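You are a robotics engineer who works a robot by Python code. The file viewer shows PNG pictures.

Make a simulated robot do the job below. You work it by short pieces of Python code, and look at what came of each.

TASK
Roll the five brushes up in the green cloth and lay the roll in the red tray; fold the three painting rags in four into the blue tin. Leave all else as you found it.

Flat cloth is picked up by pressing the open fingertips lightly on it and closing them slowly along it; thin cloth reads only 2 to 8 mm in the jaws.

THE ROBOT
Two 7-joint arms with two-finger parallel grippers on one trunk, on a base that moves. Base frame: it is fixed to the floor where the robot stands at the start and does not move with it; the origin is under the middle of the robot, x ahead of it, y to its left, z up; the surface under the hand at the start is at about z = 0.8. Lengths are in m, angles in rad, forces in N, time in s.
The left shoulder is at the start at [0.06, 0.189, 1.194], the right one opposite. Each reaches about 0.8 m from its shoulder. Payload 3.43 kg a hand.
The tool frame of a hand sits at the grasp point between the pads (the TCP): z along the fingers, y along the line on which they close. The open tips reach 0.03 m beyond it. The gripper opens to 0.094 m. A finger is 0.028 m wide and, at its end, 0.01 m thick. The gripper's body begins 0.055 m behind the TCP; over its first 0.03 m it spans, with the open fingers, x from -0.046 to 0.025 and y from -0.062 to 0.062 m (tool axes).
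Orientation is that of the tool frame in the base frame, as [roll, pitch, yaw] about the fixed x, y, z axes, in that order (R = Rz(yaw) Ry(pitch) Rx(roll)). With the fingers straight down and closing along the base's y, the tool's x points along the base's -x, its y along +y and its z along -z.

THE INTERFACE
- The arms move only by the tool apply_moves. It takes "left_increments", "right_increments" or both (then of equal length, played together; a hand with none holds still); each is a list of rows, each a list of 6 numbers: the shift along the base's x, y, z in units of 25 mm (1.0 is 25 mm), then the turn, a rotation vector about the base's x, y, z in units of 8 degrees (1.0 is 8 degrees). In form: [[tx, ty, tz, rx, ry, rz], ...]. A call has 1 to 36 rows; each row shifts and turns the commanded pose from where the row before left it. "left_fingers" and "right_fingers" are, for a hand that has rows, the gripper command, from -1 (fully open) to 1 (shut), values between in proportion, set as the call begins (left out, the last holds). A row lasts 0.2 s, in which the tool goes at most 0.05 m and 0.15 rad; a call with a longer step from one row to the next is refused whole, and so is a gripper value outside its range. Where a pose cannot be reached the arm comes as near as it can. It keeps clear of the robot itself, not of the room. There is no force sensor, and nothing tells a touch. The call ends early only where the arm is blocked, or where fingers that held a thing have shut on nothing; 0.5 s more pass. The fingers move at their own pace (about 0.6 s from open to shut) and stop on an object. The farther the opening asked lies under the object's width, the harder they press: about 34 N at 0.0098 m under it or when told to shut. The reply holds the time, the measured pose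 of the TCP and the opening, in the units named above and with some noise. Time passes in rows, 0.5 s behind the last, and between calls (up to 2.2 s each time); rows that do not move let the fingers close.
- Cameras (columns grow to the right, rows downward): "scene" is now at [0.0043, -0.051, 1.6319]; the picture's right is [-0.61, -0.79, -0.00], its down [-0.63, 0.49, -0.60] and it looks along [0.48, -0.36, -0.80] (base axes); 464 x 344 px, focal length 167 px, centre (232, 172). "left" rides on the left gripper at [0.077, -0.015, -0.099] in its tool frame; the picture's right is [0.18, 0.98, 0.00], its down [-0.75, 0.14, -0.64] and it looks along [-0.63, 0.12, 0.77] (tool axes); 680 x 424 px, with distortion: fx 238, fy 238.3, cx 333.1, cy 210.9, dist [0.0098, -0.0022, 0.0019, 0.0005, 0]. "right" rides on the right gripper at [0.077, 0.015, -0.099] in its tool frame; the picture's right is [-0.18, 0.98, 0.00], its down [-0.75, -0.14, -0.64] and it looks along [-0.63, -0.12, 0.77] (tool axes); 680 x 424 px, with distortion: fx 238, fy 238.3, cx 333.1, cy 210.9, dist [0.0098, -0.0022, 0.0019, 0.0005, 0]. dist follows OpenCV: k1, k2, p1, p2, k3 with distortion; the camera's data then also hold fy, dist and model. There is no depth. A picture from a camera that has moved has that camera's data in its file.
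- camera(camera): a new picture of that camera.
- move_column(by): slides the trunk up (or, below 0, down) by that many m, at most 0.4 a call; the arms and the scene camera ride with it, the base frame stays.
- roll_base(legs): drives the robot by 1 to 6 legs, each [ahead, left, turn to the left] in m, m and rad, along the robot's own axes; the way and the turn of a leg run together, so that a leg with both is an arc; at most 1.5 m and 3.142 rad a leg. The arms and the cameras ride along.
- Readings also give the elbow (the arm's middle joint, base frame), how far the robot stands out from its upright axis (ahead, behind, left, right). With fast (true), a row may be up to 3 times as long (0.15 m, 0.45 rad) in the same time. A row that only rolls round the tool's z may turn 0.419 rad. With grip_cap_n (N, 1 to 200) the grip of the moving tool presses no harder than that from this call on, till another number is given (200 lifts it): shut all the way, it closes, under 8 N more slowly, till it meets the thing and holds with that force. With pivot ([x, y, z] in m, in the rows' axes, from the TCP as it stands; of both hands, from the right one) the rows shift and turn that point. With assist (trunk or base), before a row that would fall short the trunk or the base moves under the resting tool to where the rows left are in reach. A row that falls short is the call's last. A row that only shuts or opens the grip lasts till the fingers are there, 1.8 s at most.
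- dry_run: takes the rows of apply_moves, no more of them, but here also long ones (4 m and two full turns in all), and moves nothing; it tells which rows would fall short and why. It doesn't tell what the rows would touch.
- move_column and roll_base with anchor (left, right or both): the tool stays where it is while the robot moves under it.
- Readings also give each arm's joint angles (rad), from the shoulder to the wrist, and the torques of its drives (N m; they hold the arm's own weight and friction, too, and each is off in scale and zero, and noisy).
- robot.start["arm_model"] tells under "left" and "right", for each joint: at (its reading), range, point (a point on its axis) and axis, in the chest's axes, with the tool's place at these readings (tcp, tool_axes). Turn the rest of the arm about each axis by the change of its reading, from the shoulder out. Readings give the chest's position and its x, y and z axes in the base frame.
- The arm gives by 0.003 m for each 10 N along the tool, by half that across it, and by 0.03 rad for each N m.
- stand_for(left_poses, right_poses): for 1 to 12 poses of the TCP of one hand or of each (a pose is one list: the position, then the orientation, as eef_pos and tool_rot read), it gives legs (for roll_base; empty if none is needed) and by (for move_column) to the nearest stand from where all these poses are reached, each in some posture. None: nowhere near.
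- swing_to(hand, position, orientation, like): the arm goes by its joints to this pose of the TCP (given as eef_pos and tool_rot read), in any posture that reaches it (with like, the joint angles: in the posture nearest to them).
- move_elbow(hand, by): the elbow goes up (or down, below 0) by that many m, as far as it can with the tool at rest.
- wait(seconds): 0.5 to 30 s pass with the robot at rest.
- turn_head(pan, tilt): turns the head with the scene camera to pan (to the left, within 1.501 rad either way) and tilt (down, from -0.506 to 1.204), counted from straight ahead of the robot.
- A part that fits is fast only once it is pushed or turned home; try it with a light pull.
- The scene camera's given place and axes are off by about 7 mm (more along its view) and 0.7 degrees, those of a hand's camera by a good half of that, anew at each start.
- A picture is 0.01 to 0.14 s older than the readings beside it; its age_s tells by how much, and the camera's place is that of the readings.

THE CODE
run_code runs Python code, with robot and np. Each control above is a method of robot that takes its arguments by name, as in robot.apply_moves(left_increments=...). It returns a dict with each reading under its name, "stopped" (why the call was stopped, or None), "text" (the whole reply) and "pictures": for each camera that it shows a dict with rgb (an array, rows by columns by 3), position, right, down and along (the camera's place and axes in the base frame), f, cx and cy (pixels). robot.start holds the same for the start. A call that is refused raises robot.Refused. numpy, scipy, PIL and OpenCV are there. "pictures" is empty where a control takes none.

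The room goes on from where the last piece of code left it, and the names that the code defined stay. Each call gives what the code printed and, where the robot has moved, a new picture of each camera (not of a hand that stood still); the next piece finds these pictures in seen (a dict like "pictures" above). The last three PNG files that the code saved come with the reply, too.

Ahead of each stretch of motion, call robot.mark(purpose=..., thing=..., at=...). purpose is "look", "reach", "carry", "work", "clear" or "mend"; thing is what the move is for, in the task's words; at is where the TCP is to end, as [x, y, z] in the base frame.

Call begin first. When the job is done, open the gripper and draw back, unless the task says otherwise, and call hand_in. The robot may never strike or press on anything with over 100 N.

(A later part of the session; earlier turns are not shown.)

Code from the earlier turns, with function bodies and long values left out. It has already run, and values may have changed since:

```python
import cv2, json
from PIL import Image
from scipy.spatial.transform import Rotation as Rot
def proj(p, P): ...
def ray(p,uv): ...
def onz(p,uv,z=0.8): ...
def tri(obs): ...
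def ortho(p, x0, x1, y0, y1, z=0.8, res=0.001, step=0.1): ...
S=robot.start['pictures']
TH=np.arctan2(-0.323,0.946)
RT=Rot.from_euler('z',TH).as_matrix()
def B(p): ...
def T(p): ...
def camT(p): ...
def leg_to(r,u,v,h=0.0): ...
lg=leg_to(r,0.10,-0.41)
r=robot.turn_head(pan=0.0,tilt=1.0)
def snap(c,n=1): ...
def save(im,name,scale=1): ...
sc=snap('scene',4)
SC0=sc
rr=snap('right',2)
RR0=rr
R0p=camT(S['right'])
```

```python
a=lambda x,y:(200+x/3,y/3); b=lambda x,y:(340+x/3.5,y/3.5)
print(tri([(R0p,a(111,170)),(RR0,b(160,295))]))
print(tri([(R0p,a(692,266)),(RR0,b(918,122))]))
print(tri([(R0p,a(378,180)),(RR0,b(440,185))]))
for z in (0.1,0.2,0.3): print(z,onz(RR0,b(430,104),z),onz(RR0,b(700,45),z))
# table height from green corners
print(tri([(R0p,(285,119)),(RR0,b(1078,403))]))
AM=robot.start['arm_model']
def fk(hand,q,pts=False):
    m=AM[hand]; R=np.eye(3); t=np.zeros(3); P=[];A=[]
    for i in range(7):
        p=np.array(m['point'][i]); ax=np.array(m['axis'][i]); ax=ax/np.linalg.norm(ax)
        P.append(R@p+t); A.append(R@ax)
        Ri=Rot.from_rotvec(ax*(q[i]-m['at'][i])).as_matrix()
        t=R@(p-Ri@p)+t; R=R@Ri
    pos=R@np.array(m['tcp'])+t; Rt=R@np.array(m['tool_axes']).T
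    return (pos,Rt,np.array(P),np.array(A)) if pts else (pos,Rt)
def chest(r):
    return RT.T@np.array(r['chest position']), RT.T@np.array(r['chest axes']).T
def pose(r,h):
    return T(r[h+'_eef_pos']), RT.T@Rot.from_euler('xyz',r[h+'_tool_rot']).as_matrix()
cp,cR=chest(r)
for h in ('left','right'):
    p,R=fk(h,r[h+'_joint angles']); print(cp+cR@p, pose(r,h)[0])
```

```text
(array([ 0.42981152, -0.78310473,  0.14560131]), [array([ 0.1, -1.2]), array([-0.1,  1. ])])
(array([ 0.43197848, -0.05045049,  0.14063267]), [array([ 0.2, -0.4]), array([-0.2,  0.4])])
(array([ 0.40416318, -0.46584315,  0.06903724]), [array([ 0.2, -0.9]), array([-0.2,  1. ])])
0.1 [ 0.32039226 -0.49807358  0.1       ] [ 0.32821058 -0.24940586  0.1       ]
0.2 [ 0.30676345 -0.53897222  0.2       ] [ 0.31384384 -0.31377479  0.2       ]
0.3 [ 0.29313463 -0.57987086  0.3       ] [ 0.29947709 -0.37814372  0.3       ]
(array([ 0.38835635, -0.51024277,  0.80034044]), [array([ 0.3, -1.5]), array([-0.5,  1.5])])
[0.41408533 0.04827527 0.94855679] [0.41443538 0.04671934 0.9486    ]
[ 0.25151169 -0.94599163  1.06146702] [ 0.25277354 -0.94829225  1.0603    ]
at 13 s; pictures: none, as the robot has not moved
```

```python
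R0=np.diag([-1.,1,-1])
def Rd(ax,deg): return Rot.from_euler(ax,deg,degrees=True).as_matrix()
def ori(yaw=0,tilt=0,lean=0):
    # yaw about z first; then fingers tipped toward +u by tilt, toward +v by lean (table axes)
    return Rd('y',-tilt)@Rd('x',lean)@Rd('z',yaw)@R0
def ik(hand,pos,R,q0,cp,cR,it=200):
    m=AM[hand]; lo,hi=np.array(m['range']).T; lo=lo+0.03; hi=hi-0.03
    p=cR.T@(np.asarray(pos)-cp); Rg=cR.T@R; q=np.array(q0,float)
    for _ in range(it):
        x,Rx,P,A=fk(hand,q,True)
        e=np.r_[p-x,0.2*Rot.from_matrix(Rg@Rx.T).as_rotvec()]
        if np.linalg.norm(e)<3e-4: break
        J=np.vstack([np.cross(A,x-P).T,0.2*A.T]); free=np.ones(7,bool)
        for k in range(3):
            Jf=J*free; dq=Jf.T@np.linalg.solve(Jf@Jf.T+1e-4*np.eye(6),e)
            bad=((q<=lo)&(dq<0))|((q>=hi)&(dq>0))
            if not bad.any(): break
            free&=~bad
        q=np.clip(q+dq*min(1,0.2/max(1e-9,abs(dq).max())),lo,hi)
    return q,np.linalg.norm(e)
LAST=r; CMD={h:pose(r,h) for h in ('left','right')}
def sync(h=None):
    for k in ([h] if h else ['left','right']): CMD[k]=pose(LAST,k)
def dense(start,wps,smooth=True):
    # wps: (pos,R,speed m/row[, rows]) ; returns list of poses, one a row
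    p0,Ra=start; out=[]
    for w in wps:
        p1=np.asarray(w[0],float) if w[0] is not None else p0; Rb=w[1] if w[1] is not None else Ra
        rv=Rot.from_matrix(Rb@Ra.T).as_rotvec(); sp=w[2] if len(w)>2 else 0.04
        n=int(sp) if sp>=1 else max(1,int(np.ceil(max(np.linalg.norm(p1-p0)/sp,np.linalg.norm(rv)/0.14))))
        for i in range(1,n+1): out.append((p0+(p1-p0)*i/n,Rot.from_rotvec(rv*i/n).as_matrix()@Ra))
        p0,Ra=p1,Rb
    if smooth and len(out)>2:
        s=[start]+[start]+out+[out[-1]]+[out[-1]]; o=[]
        for i in range(2,len(s)-1):
            w=np.array([.2,.6,.2]); ps=s[i-1:i+2]
            o.append((sum(a*b[0] for a,b in zip(w,ps)),Rot.from_matrix([b[1] for b in ps]).mean(w).as_matrix()))
        out=o[:-2]+[out[-1]] if np.linalg.norm(o[-3][0]-out[-1][0])<0.012 and Rot.from_matrix(o[-3][1]@out[-1][1].T).magnitude()<0.08 else o
    return out
def rows_of(start,ps):
    rows=[]; p0,Ra=start
    for p,R in ps:
        d=RT@(p-p0); rv=RT@Rot.from_matrix(R@Ra.T).as_rotvec()
        rows.append([float(a) for a in np.r_[d/0.025,np.degrees(rv)/8]]); p0,Ra=p,R
    return rows
def gcmd(g): return float(np.clip(1-2*g/0.094,-1,1))
def show(r):
    s='t=%.1f stop=%s'%(r['t'],r['stopped'])
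    for h in ('left','right'):
        p,R=pose(r,h); s+='\n %s p=%s err=%s rot_err=%.3f gap=%.4f q=%s'%(h,np.round(p,4),np.round((p-CMD[h][0])*1000,1),Rot.from_matrix(R@CMD[h][1].T).magnitude(),r[h+'_finger_gap'],np.round(r[h+'_joint angles'],2))
    print(s)
def build(L,R,smooth=True):
    P={}
    if L: P['left']=dense(CMD['left'],L,smooth)
    if R: P['right']=dense(CMD['right'],R,smooth)
    n=max(len(v) for v in P.values())
    for h in P: P[h]=P[h]+[P[h][-1]]*(n-len(P[h]))
    return P,n
def dry(L=None,R=None,smooth=True):
    P,n=build(L,R,smooth)
    k=max(1,int(np.ceil(n/36)))
    res=robot.dry_run(**{h+'_increments':rows_of(CMD[h],P[h][::-1][::k][::-1]) for h in P})
    print(n,res['text'])
def go(L=None,R=None,gl=None,gr=None,smooth=True,quiet=False,**kw):
    global LAST
    P,n=build(L,R,smooth); res=None
    nc=int(np.ceil(n/36)); sz=int(np.ceil(n/nc))
    for i in range(0,n,sz):
        a={h+'_increments':rows_of(CMD[h],P[h][i:i+sz]) for h in P}
        if i==0:
            if gl is not None: a['left_fingers']=gcmd(gl)
            if gr is not None: a['right_fingers']=gcmd(gr)
        res=robot.apply_moves(**a,**kw); LAST=res
        for h in P: CMD[h]=P[h][i:i+sz][-1]
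        if res['stopped']:
            show(res); print(res['text']); 
            for h in P: sync(h)
            raise RuntimeError('stopped: '+str(res['stopped']))
    if not quiet: show(res)
    return res
HOLD=lambda n=1:[(None,None,n)]
def mark(purpose,thing,p): robot.mark(purpose=purpose,thing=thing,at=[float(a) for a in B(p)])
cp2=cp+np.array([0.06,0,0])
for v in (-0.59,-0.755):
  for t in (10,15,20,25):
    q,e=ik('right',[0.805,v,0.85],ori(0,t),[0,1,0.3,1,0,0.5,0],cp2,cR); print(v,t,np.round(q,2),round(e,4))
for u in (0.55,0.62):
  for yaw in (90,-90):
    q,e=ik('right',[u,-0.37,0.83],Rd('z',yaw)@ori(0,20),[0,1,0.3,1,0,0.5,0],cp2,cR); print(u,yaw,np.round(q,2),round(e,4))
```

```text
-0.59 10 [-0.05  1.49  0.09  0.59 -0.    0.81  0.02] 0.0001
-0.59 15 [-0.05  1.36  0.19  0.72 -0.01  0.61  0.03] 0.0001
-0.59 20 [-0.05  1.27  0.27  0.81 -0.02  0.43  0.04] 0.0
-0.59 25 [-0.05  1.21  0.34  0.89 -0.03  0.27  0.05] 0.0
-0.755 10 [ 0.24  1.74 -0.22  0.5   0.06  0.93 -0.29] 0.0048
-0.755 15 [ 0.24  1.54  0.06  0.53  0.1   0.77 -0.34] 0.0
-0.755 20 [ 0.25  1.41  0.17  0.66  0.18  0.57 -0.42] 0.0001
-0.755 25 [ 0.26  1.32  0.27  0.74  0.31  0.41 -0.55] 0.0001
0.55 90 [-0.47  0.59  1.21  0.91  0.89  0.41 -1.95] 0.0001
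0.55 -90 [-0.75  0.95  0.74  0.88 -0.35  0.83  2.57] 0.0
0.62 90 [-0.41  0.89  0.81  0.91  0.72  0.51 -1.82] 0.0
0.62 -90 [-0.66  1.28  0.25  0.92 -0.35  0.93  2.45] 0.0002
at 13 s; pictures: none, as the robot has not moved
```

```python
mark("reach","first brush",[0.775,-0.60,0.93])
r=robot.roll_base(legs=[leg_to(LAST,0.148,-0.41)],anchor='left'); LAST=r; sync()
print(r['stopped'],T([*r['robot x, y, heading'][:2],0]), r['robot x, y, heading'][2]-TH)
W=[([0.60,-0.72,1.0],ori(0,8)),([0.775,-0.60,0.93],ori(0,20),0.03)]
dry(R=W)
go(R=W,gr=0.034)
```

```text
None [ 0.15105794 -0.41177878  0.        ] -0.0009733955817494144
19 every row is in reach
t=19.3 stop=None
 left p=[0.4123 0.0477 0.9482] err=[ 0.8  0.6 -0.7] rot_err=0.001 gap=0.0940 q=[ 0.94  0.46  0.49  1.87 -0.    0.32 -0.62]
 right p=[ 0.7743 -0.6002  0.9309] err=[-0.7 -0.2  0.9] rot_err=0.002 gap=0.0346 q=[-0.01  0.98  0.2   1.26 -0.    0.35  0.  ]
at 19 s; pictures: scene, right
```

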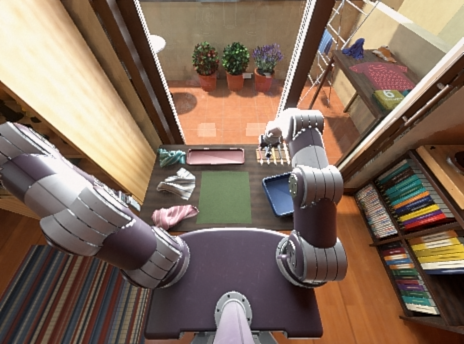

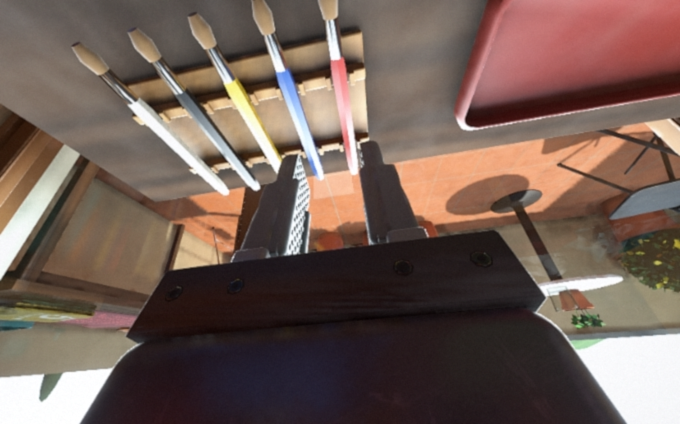

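```python
H1=snap('right',4); print(H1['position'])
save(H1['rgb'][0:215,50:400],'a.png',4)
save(ortho(H1,0.70,0.92,-0.80,-0.53,z=0.825,res=0.00025,step=0.02),'b.png')
save(ortho(SC0,0.70,0.92,-0.80,-0.53,z=0.825,res=0.00025,step=0.02),'c.png')
```

```text
[ 0.66763168 -0.58590292  0.9976    ]
at 19 s; pictures: a.png, b.png, c.png
```

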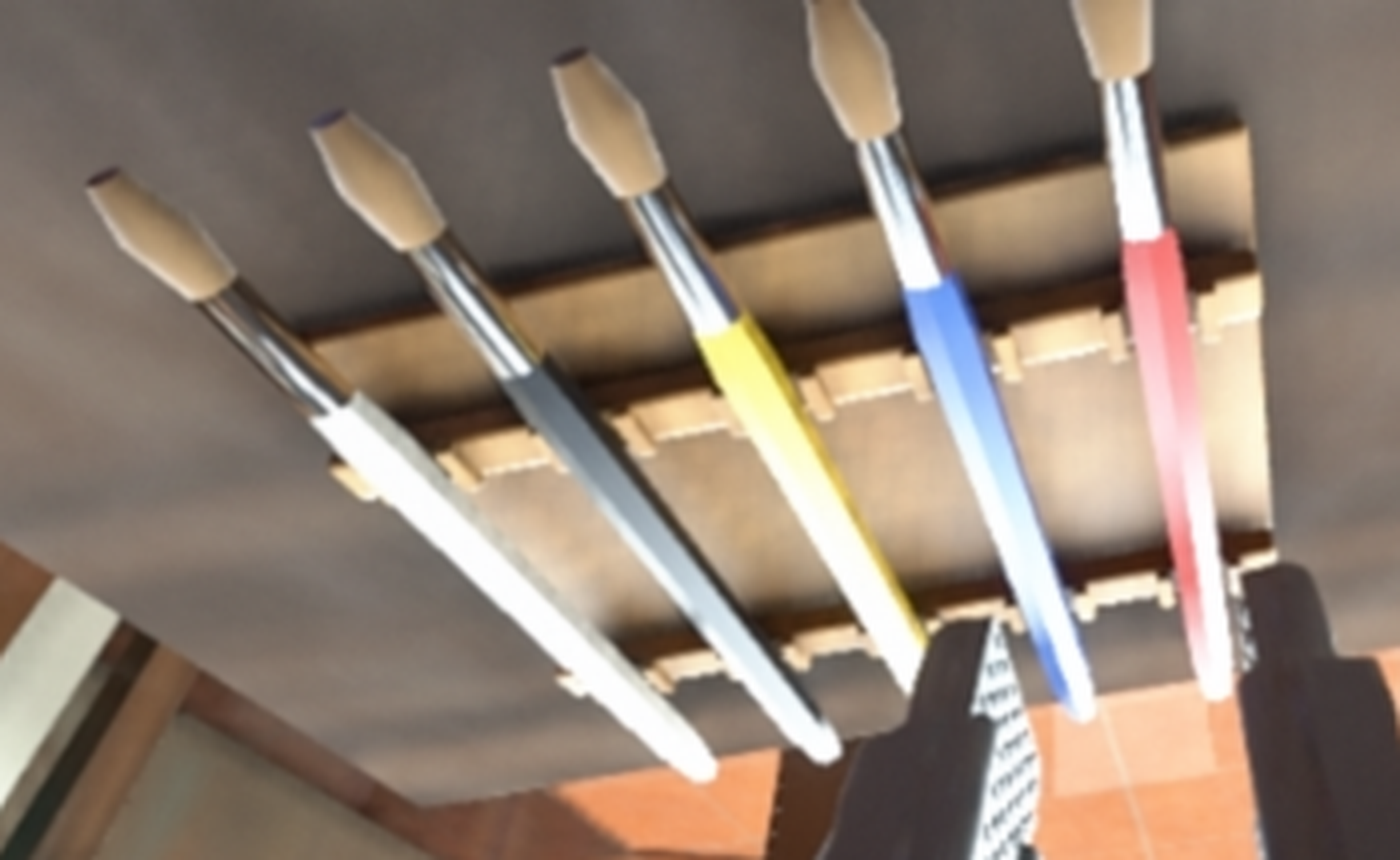

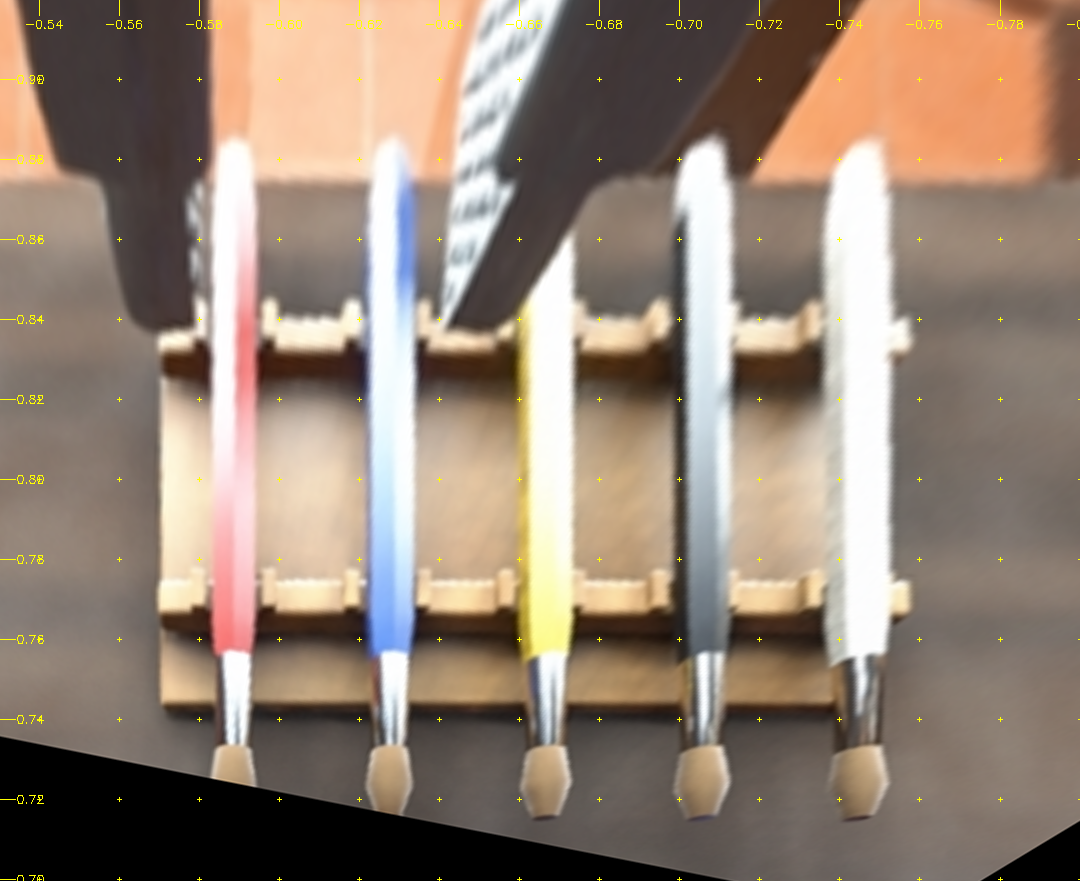

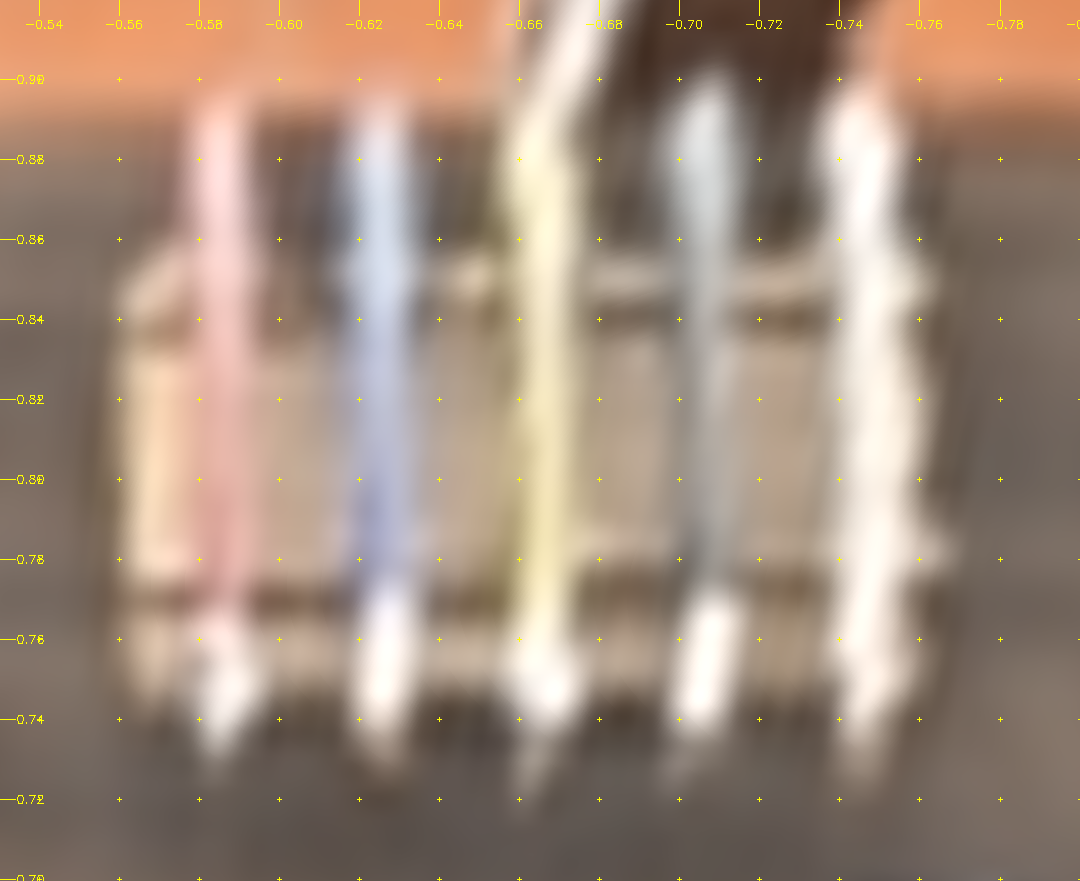

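```python
mark("reach","red brush",[0.785,-0.589,0.875])
go(R=[([0.785,-0.589,0.875],ori(0,20),0.02)])
H2=snap('right',4); print(H2['position'])
save(H2['rgb'][0:215,20:420],'a.png',3.5)
save(ortho(H2,0.70,0.92,-0.80,-0.53,z=0.825,res=0.00025,step=0.02),'b.png')
```

```text
t=20.6 stop=None
 left p=[0.4124 0.0477 0.9481] err=[ 0.8  0.6 -0.8] rot_err=0.001 gap=0.0940 q=[ 0.94  0.46  0.49  1.87 -0.    0.32 -0.62]
 right p=[ 0.784  -0.5899  0.8755] err=[-1.  -0.9  0.5] rot_err=0.003 gap=0.0346 q=[-0.03  1.15  0.19  1.13 -0.03  0.32  0.05]
[ 0.67755012 -0.57564795  0.9424    ]
at 21 s; pictures: scene, right, a.png, b.png
```

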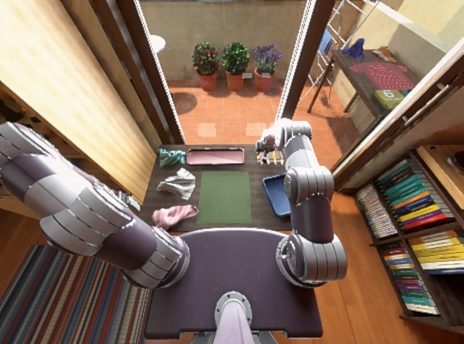

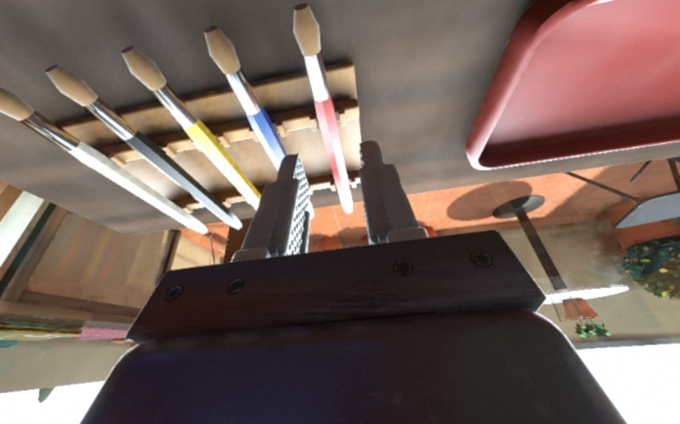

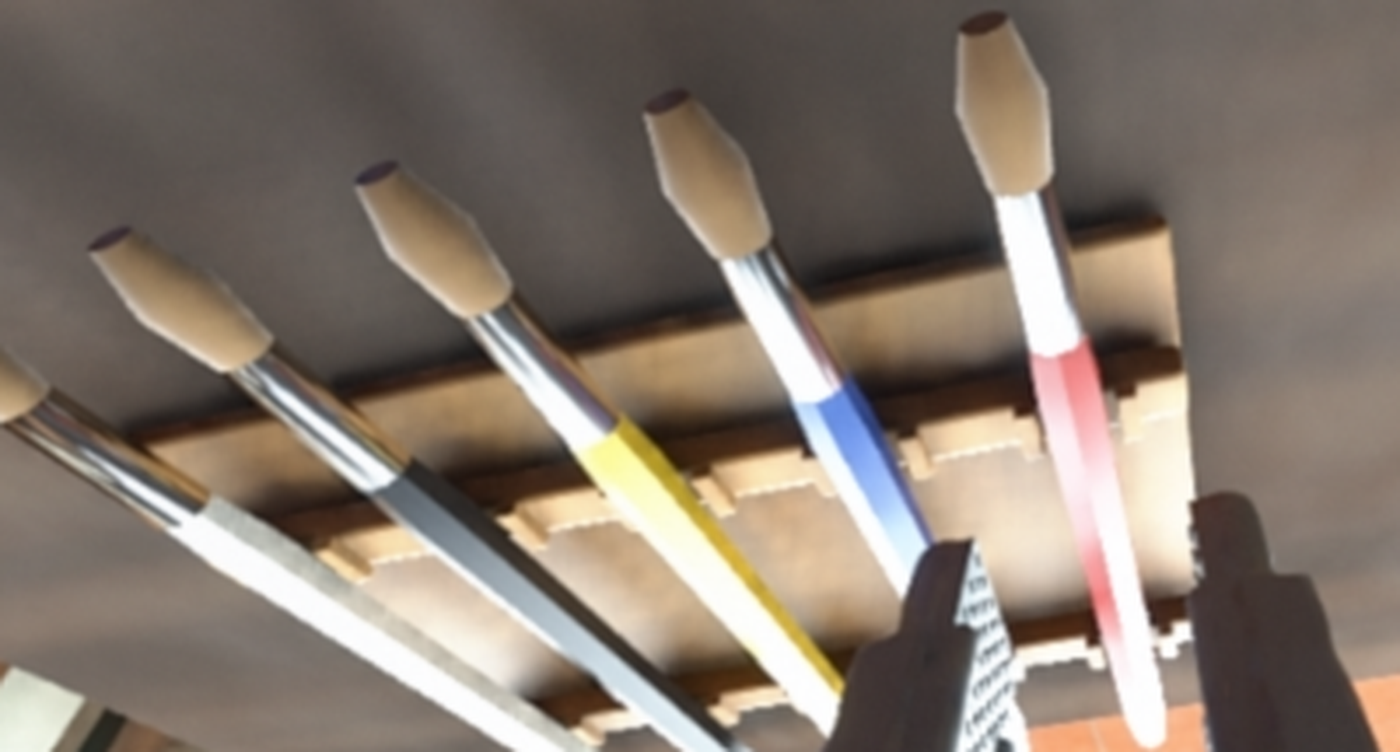

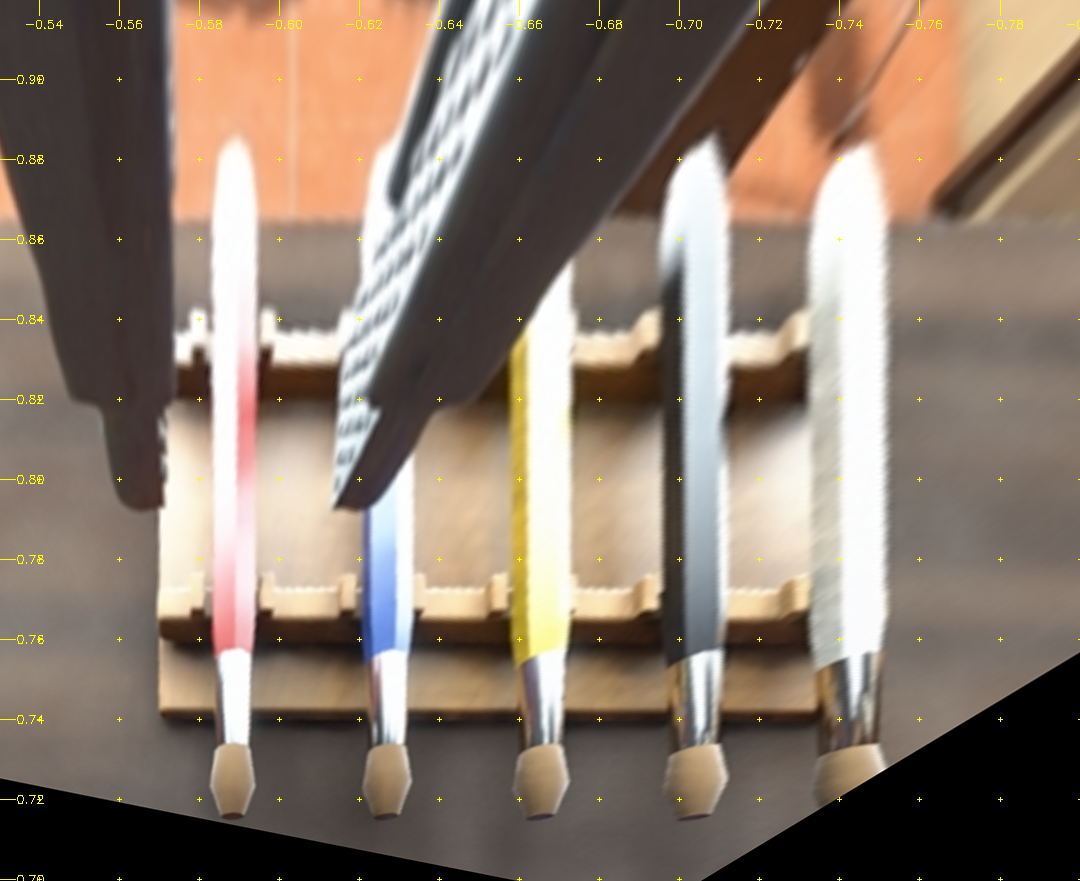

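```python
a=lambda x,y:(50+x/4-0.375,y/4-0.375); b=lambda x,y:(20+x/3.5-0.357,y/3.5-0.357)
print('gray tip',tri([(H1,a(329,119)),(H2,b(110,239))]))
print('yellow tip',tri([(H1,a(570,56)),(H2,b(377,173))]))
print('plate corner',tri([(H1,a(1246,126)),(H2,b(1168,226))]))
print('red end',tri([(H1,a(1216,690)),(H2,b(1148,736))]))
print('rail corner',tri([(H1,a(1258,271)),(H2,b(1181,372))]))
print('table corner',tri([(H1,a(420,805)),(H2,(137,235))]))
# table far edge height from ortho positions
for z in (0.79,0.795,0.8,0.805): print(z,onz(H1,a(1370,652),z)[0],onz(H2,b(1380,680),z)[0])
p,R=pose(LAST,'right')
im=H2['rgb'].copy(); im=cv2.resize(im,None,fx=3,fy=3,interpolation=cv2.INTER_CUBIC)
g=LAST['right_finger_gap']
for x in (-0.014,0.014):
  for y in (-g/2-0.01,-g/2,g/2,g/2+0.01):
    for z in (0.03,0):
      uv=proj(H2,p+R@np.array([x,y,z])); cv2.circle(im,tuple(int(k) for k in (uv+0.5)*3),3,(0,255,0) if z else (255,255,0),-1)
save(im[330:800,650:1350],'a.png',2)
```

```text
gray tip (array([ 0.71709849, -0.70839582,  0.82031859]), [array([0.3, 0.3]), array([-0.5, -0.4])])
yellow tip (array([ 0.71685316, -0.66769148,  0.82124096]), [array([0.3, 0.5]), array([-0.6, -0.6])])
plate corner (array([ 0.75034933, -0.56898256,  0.81035772]), [array([0., 0.]), array([0., 0.])])
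red end (array([ 0.88646562, -0.58924113,  0.82022453]), [array([-0.4, -0. ]), array([0.5, 0.1])])
rail corner (array([ 0.77092024, -0.56933958,  0.81752051]), [array([-0.3, -0. ]), array([0.4, 0.1])])
table corner (array([ 0.92246838, -0.88512563,  0.78777551]), [array([3.6, 1.2]), array([-4.1, -1.1])])
0.79 0.9173665017293315 0.9228632214501813
0.795 0.9113516938492288 0.9148148914638697
0.8 0.9053368859691259 0.9067665614775582
0.805 0.899322078089023 0.8987182314912466
at 21 s; pictures: a.png
```

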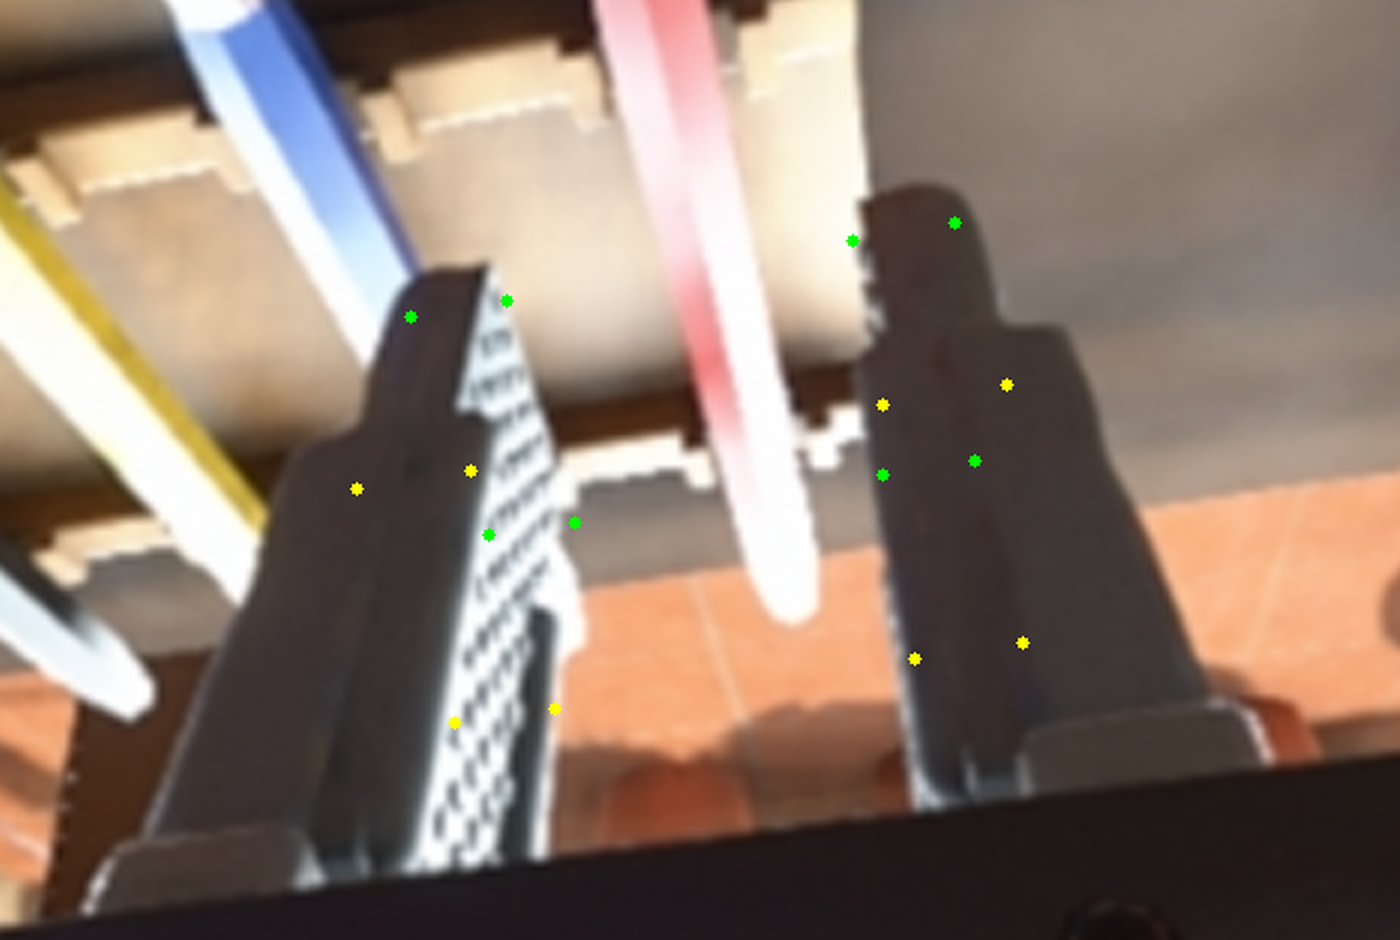

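```python
RG=ori(0,17); RP=Rd('z',90)@RG
mark("reach","red brush",[0.791,-0.589,0.8465])
go(R=[([0.791,-0.589,0.8465],RG,0.012)],quiet=True)
go(R=HOLD(),gr=0.0,grip_cap_n=15)
mark("carry","red brush",[0.557,-0.3845,0.838])
go(R=[([0.787,-0.589,0.89],RG,0.02),([0.68,-0.49,0.92],Rd('z',45)@RG),([0.557,-0.3845,0.87],RP)])
H3=snap('right',3)
save(ortho(H3,0.36,0.76,-0.56,-0.18,z=0.803,res=0.0004,step=0.05),'b.png')
```

```text
t=22.8 stop=None
 left p=[0.412  0.0479 0.9481] err=[ 0.5  0.8 -0.8] rot_err=0.001 gap=0.0940 q=[ 0.94  0.46  0.49  1.87 -0.01  0.32 -0.62]
 right p=[ 0.79   -0.5894  0.8499] err=[-1.  -0.4  3.4] rot_err=0.004 gap=0.0220 q=[-0.03  1.29  0.14  0.98 -0.02  0.43  0.04]
t=26.1 stop=stopped in row 13 (right hand): the held thing left the tool; the commanded pose is now the measured one
 left p=[0.4124 0.0478 0.9481] err=[ 0.8  0.7 -0.8] rot_err=0.001 gap=0.0940 q=[ 0.94  0.46  0.49  1.87 -0.01  0.32 -0.62]
 right p=[ 0.6112 -0.4327  0.8933] err=[ 54.2 -48.2  23.3] rot_err=0.355 gap=0.0000 q=[-0.29  0.65  0.67  1.42  0.83  0.32 -1.71]
t: 26.1
left_eef_pos: [0.4057, -0.088, 0.9481]
left_tool_rot: [-3.141, -0.005, 3.119]
left_finger_gap: 0.094
left_joint angles: [0.939, 0.456, 0.492, 1.874, -0.007, 0.321, -0.621]
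left_joint torques: [1.52, -8.27, -6.45, -1.8, 0.02, -0.19, -0.25]
left_elbow: [0.3081, -0.156, 1.4]
right_eef_pos: [0.4386, -0.607, 0.8933]
right_tool_rot: [3.14, 0.295, -2.255]
right_finger_gap: 0.0
right_joint angles: [-0.29, 0.648, 0.674, 1.417, 0.831, 0.325, -1.714]
right_joint torques: [-0.13, -13.28, -8.72, -2.85, 0.05, 0.02, 0.05]
right_elbow: [0.2618, -0.6482, 1.3262]
right joints allow a turn about the tool's z of: [5.061, -1.571]
trunk travel left (down, up): [-0.766, 0.224]
robot x, y, heading: [0.0099, -0.4385, -0.33]
stands out: [0.51, 0.26, 0.53, 0.27]
chest position: [0.0114, -0.4379, 1.1933]
chest axes: [[0.9447, -0.3279, -0.0015], [0.3279, 0.9447, -0.0012], [0.0018, 0.0007, 1.0]]
head pan, tilt: [0.0, 1.002]
stopped in row 13 (right hand): the held thing left the tool; the commanded pose is now the measured one
Traceback (most recent call last):
  File "code14", line 7, in <module>
    go(R=[([0.787,-0.589,0.89],RG,0.02),([0.68,-0.49,0.92],Rd('z',45)@RG),([0.557,-0.3845,0.87],RP)])
    ~~^^^^^^^^^^^^^^^^^^^^^^^^^^^^^^^^^^^^^^^^^^^^^^^^^^^^^^^^^^^^^^^^^^^^^^^^^^^^^^^^^^^^^^^^^^^^^^^
  File "code9", line 79, in go
    raise RuntimeError('stopped: '+str(res['stopped']))
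RuntimeError: stopped: stopped in row 13 (right hand): the held thing left the tool; the commanded pose is now the measured one
at 26 s; pictures: scene, right
```

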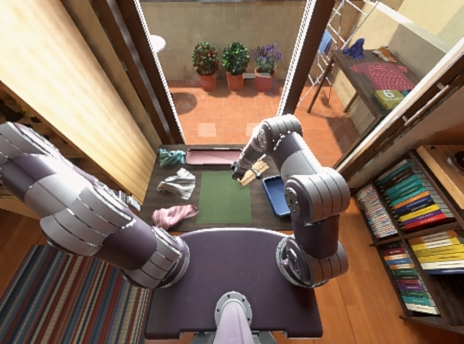

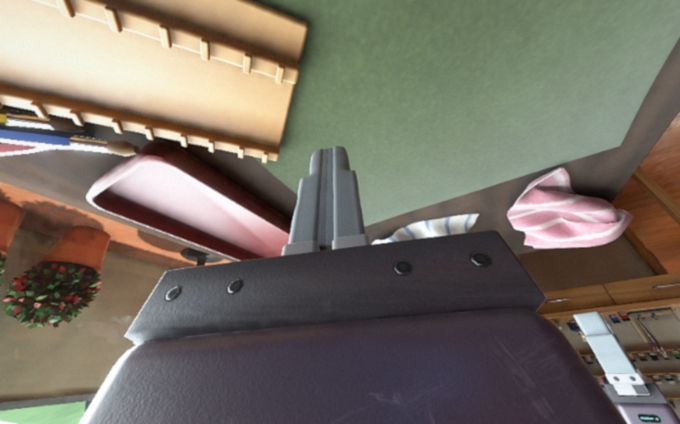

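```python
sync()
sc=snap('scene',6); H3=snap('right',3)
save(ortho(sc,0.3,1.0,-0.95,0.12,res=0.0008),'a.png')
save(H3['rgb'][0:260,0:400],'b.png',3.4)
save(ortho(H3,0.45,0.95,-0.85,-0.25,z=0.81,res=0.0005,step=0.05),'c.png')
```

```text
at 26 s; pictures: a.png, b.png, c.png
```

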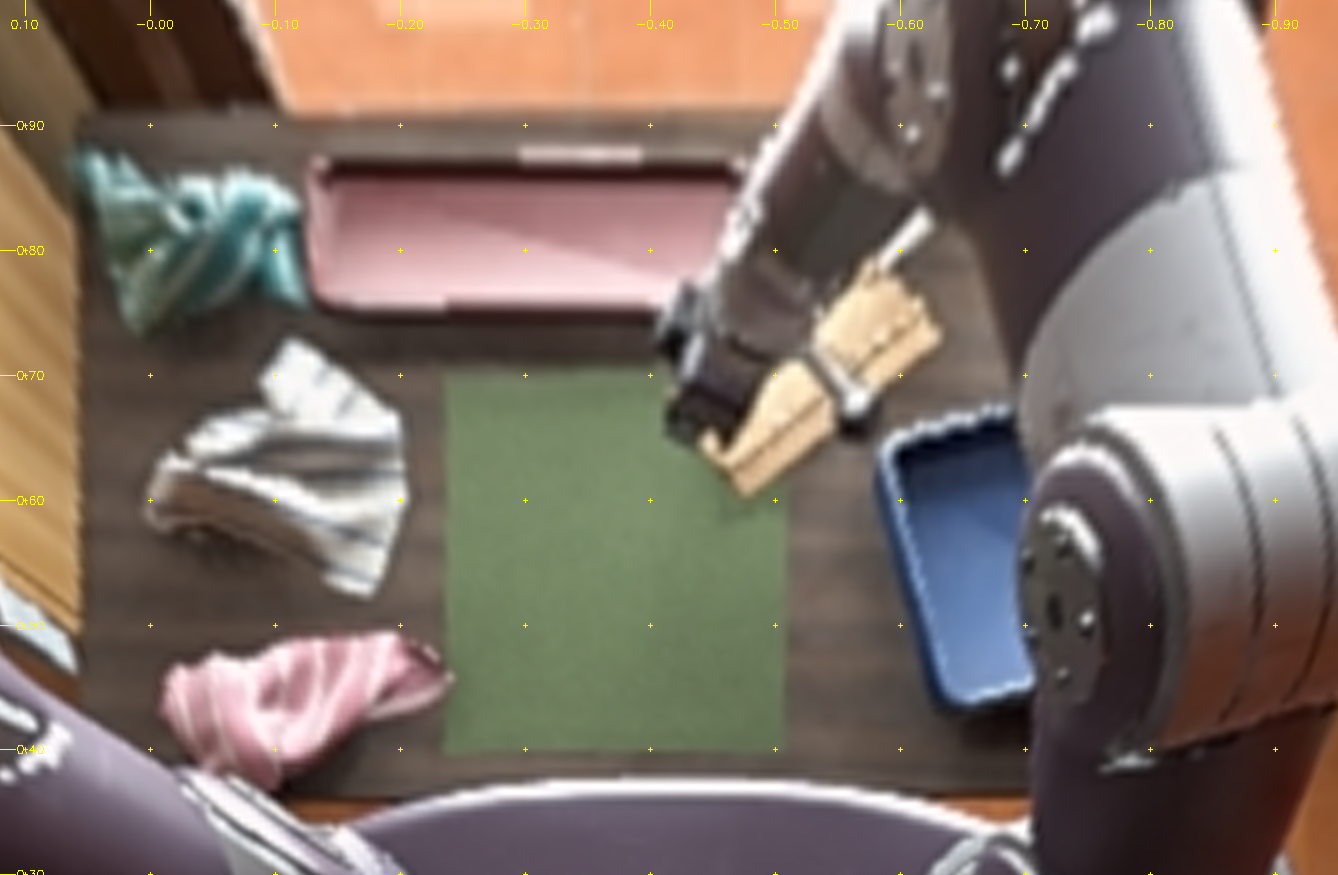

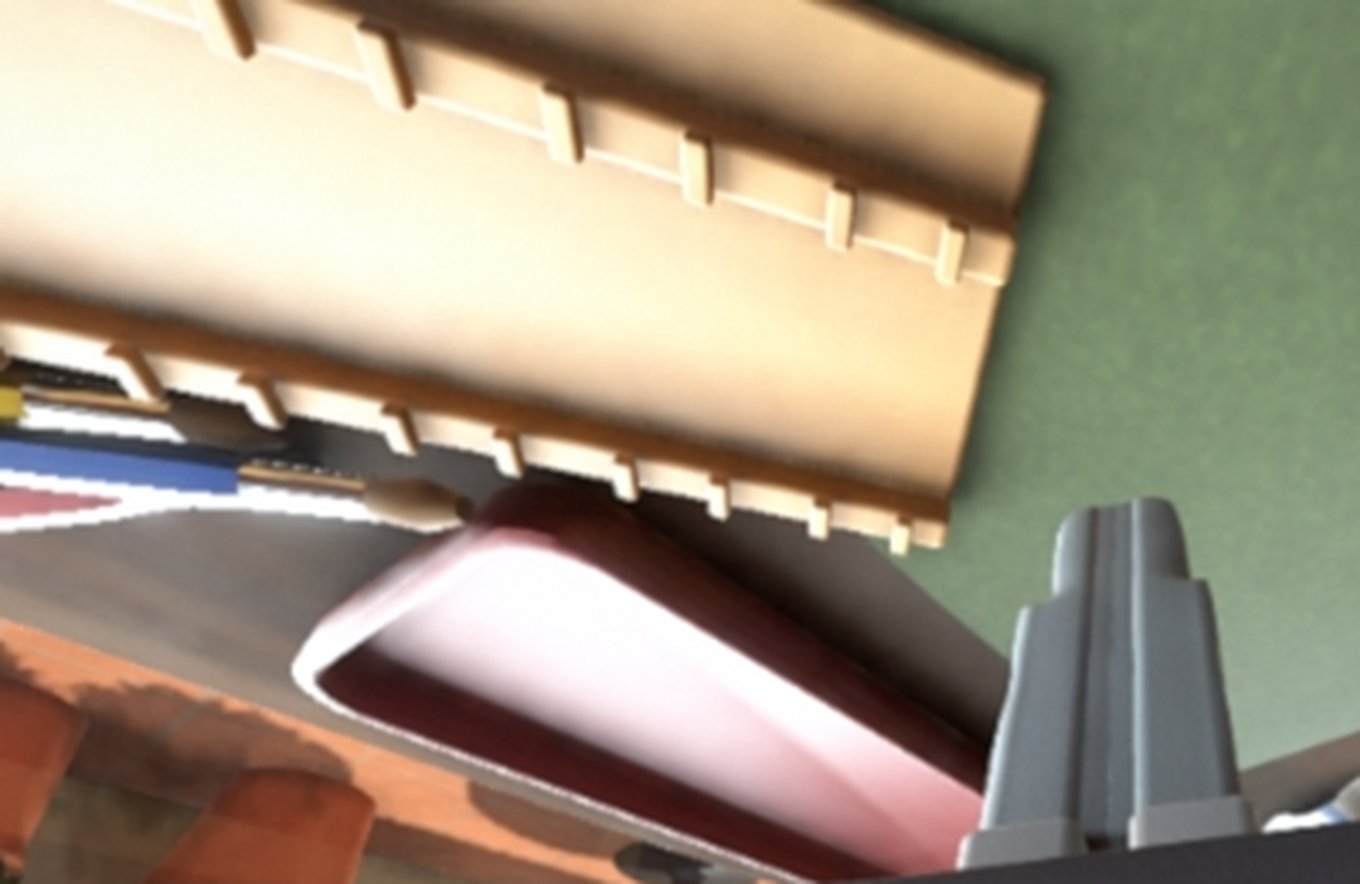

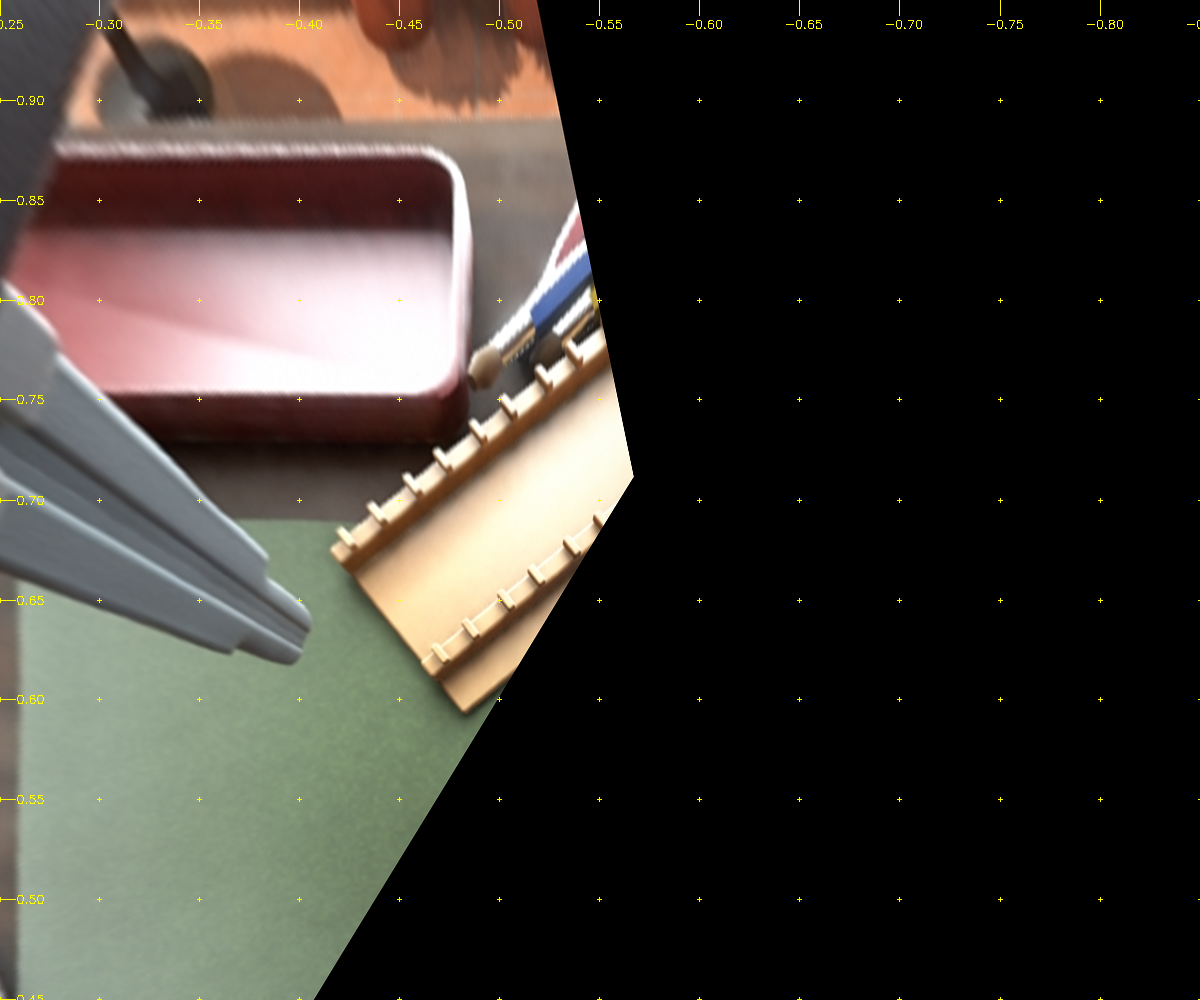

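```python
mark("mend","brush rack and brushes",[0.76,-0.57,0.96])
W=[([0.66,-0.48,0.95],Rd('z',30)@ori(0,12)),([0.76,-0.57,0.96],ori(-45,12))]
dry(R=W)
go(R=W,gr=0.034)
H4=snap('right',3)
save(ortho(H4,0.55,0.95,-0.90,-0.38,z=0.808,res=0.0004,step=0.05),'c.png')
```

```text
16 every row is in reach
t=29.5 stop=None
 left p=[0.4124 0.0477 0.9481] err=[ 0.  -0.1  0. ] rot_err=0.000 gap=0.0940 q=[ 0.94  0.46  0.49  1.87 -0.    0.32 -0.62]
 right p=[ 0.761  -0.5697  0.9597] err=[ 1.   0.3 -0.3] rot_err=0.002 gap=0.0338 q=[-0.07  1.    0.08  1.26 -0.03  0.59  0.87]
at 30 s; pictures: scene, right, c.png
```

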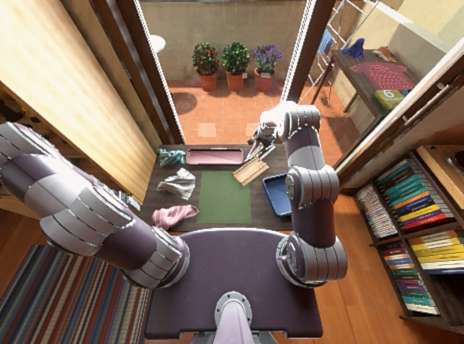

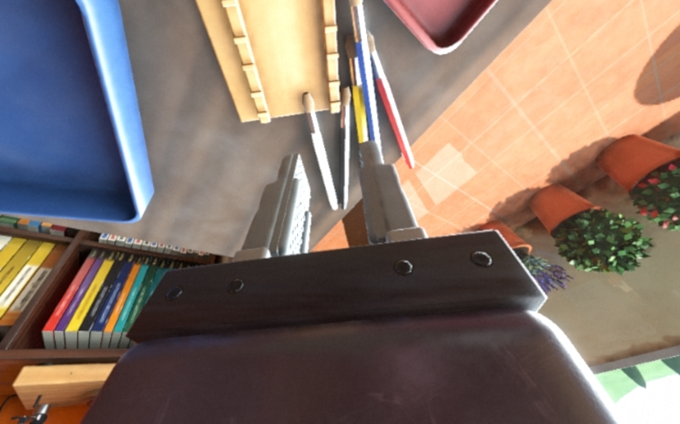

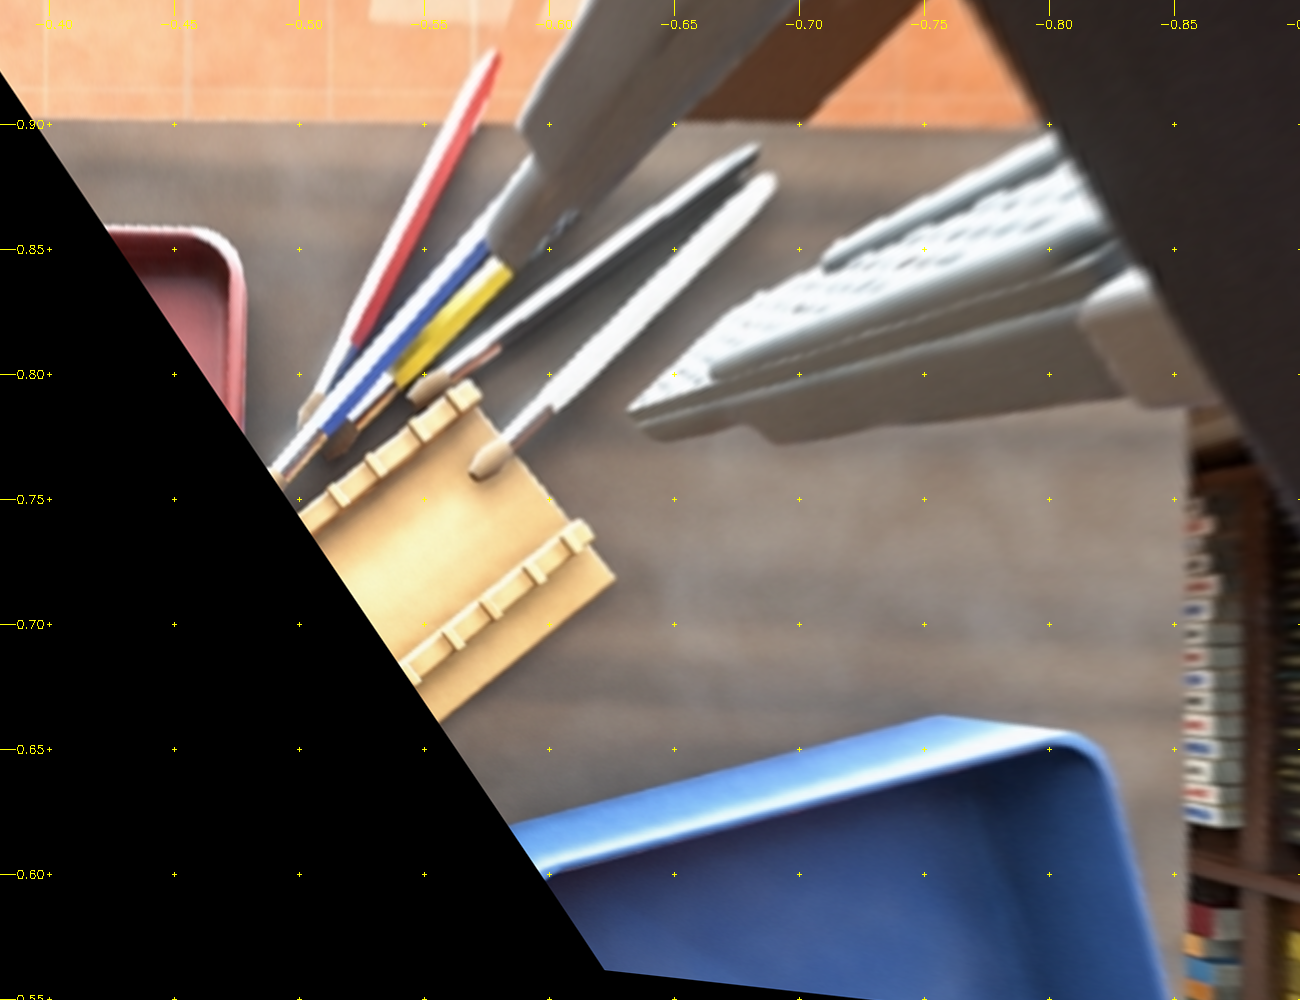

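```python
c0=S['right']['rgb']; c1=S['left']['rgb']
im=np.vstack([np.hstack([c0[150:270,190:290],c0[120:240,390:490]]),np.hstack([c1[120:240,180:280],c1[150:270,385:485]])])
save(im,'a.png',5)
save(H4['rgb'][130:270,240:430],'b.png',6)
save(H3['rgb'][130:270,240:430],'c.png',6)
```

```text
at 30 s; pictures: a.png, b.png, c.png
```

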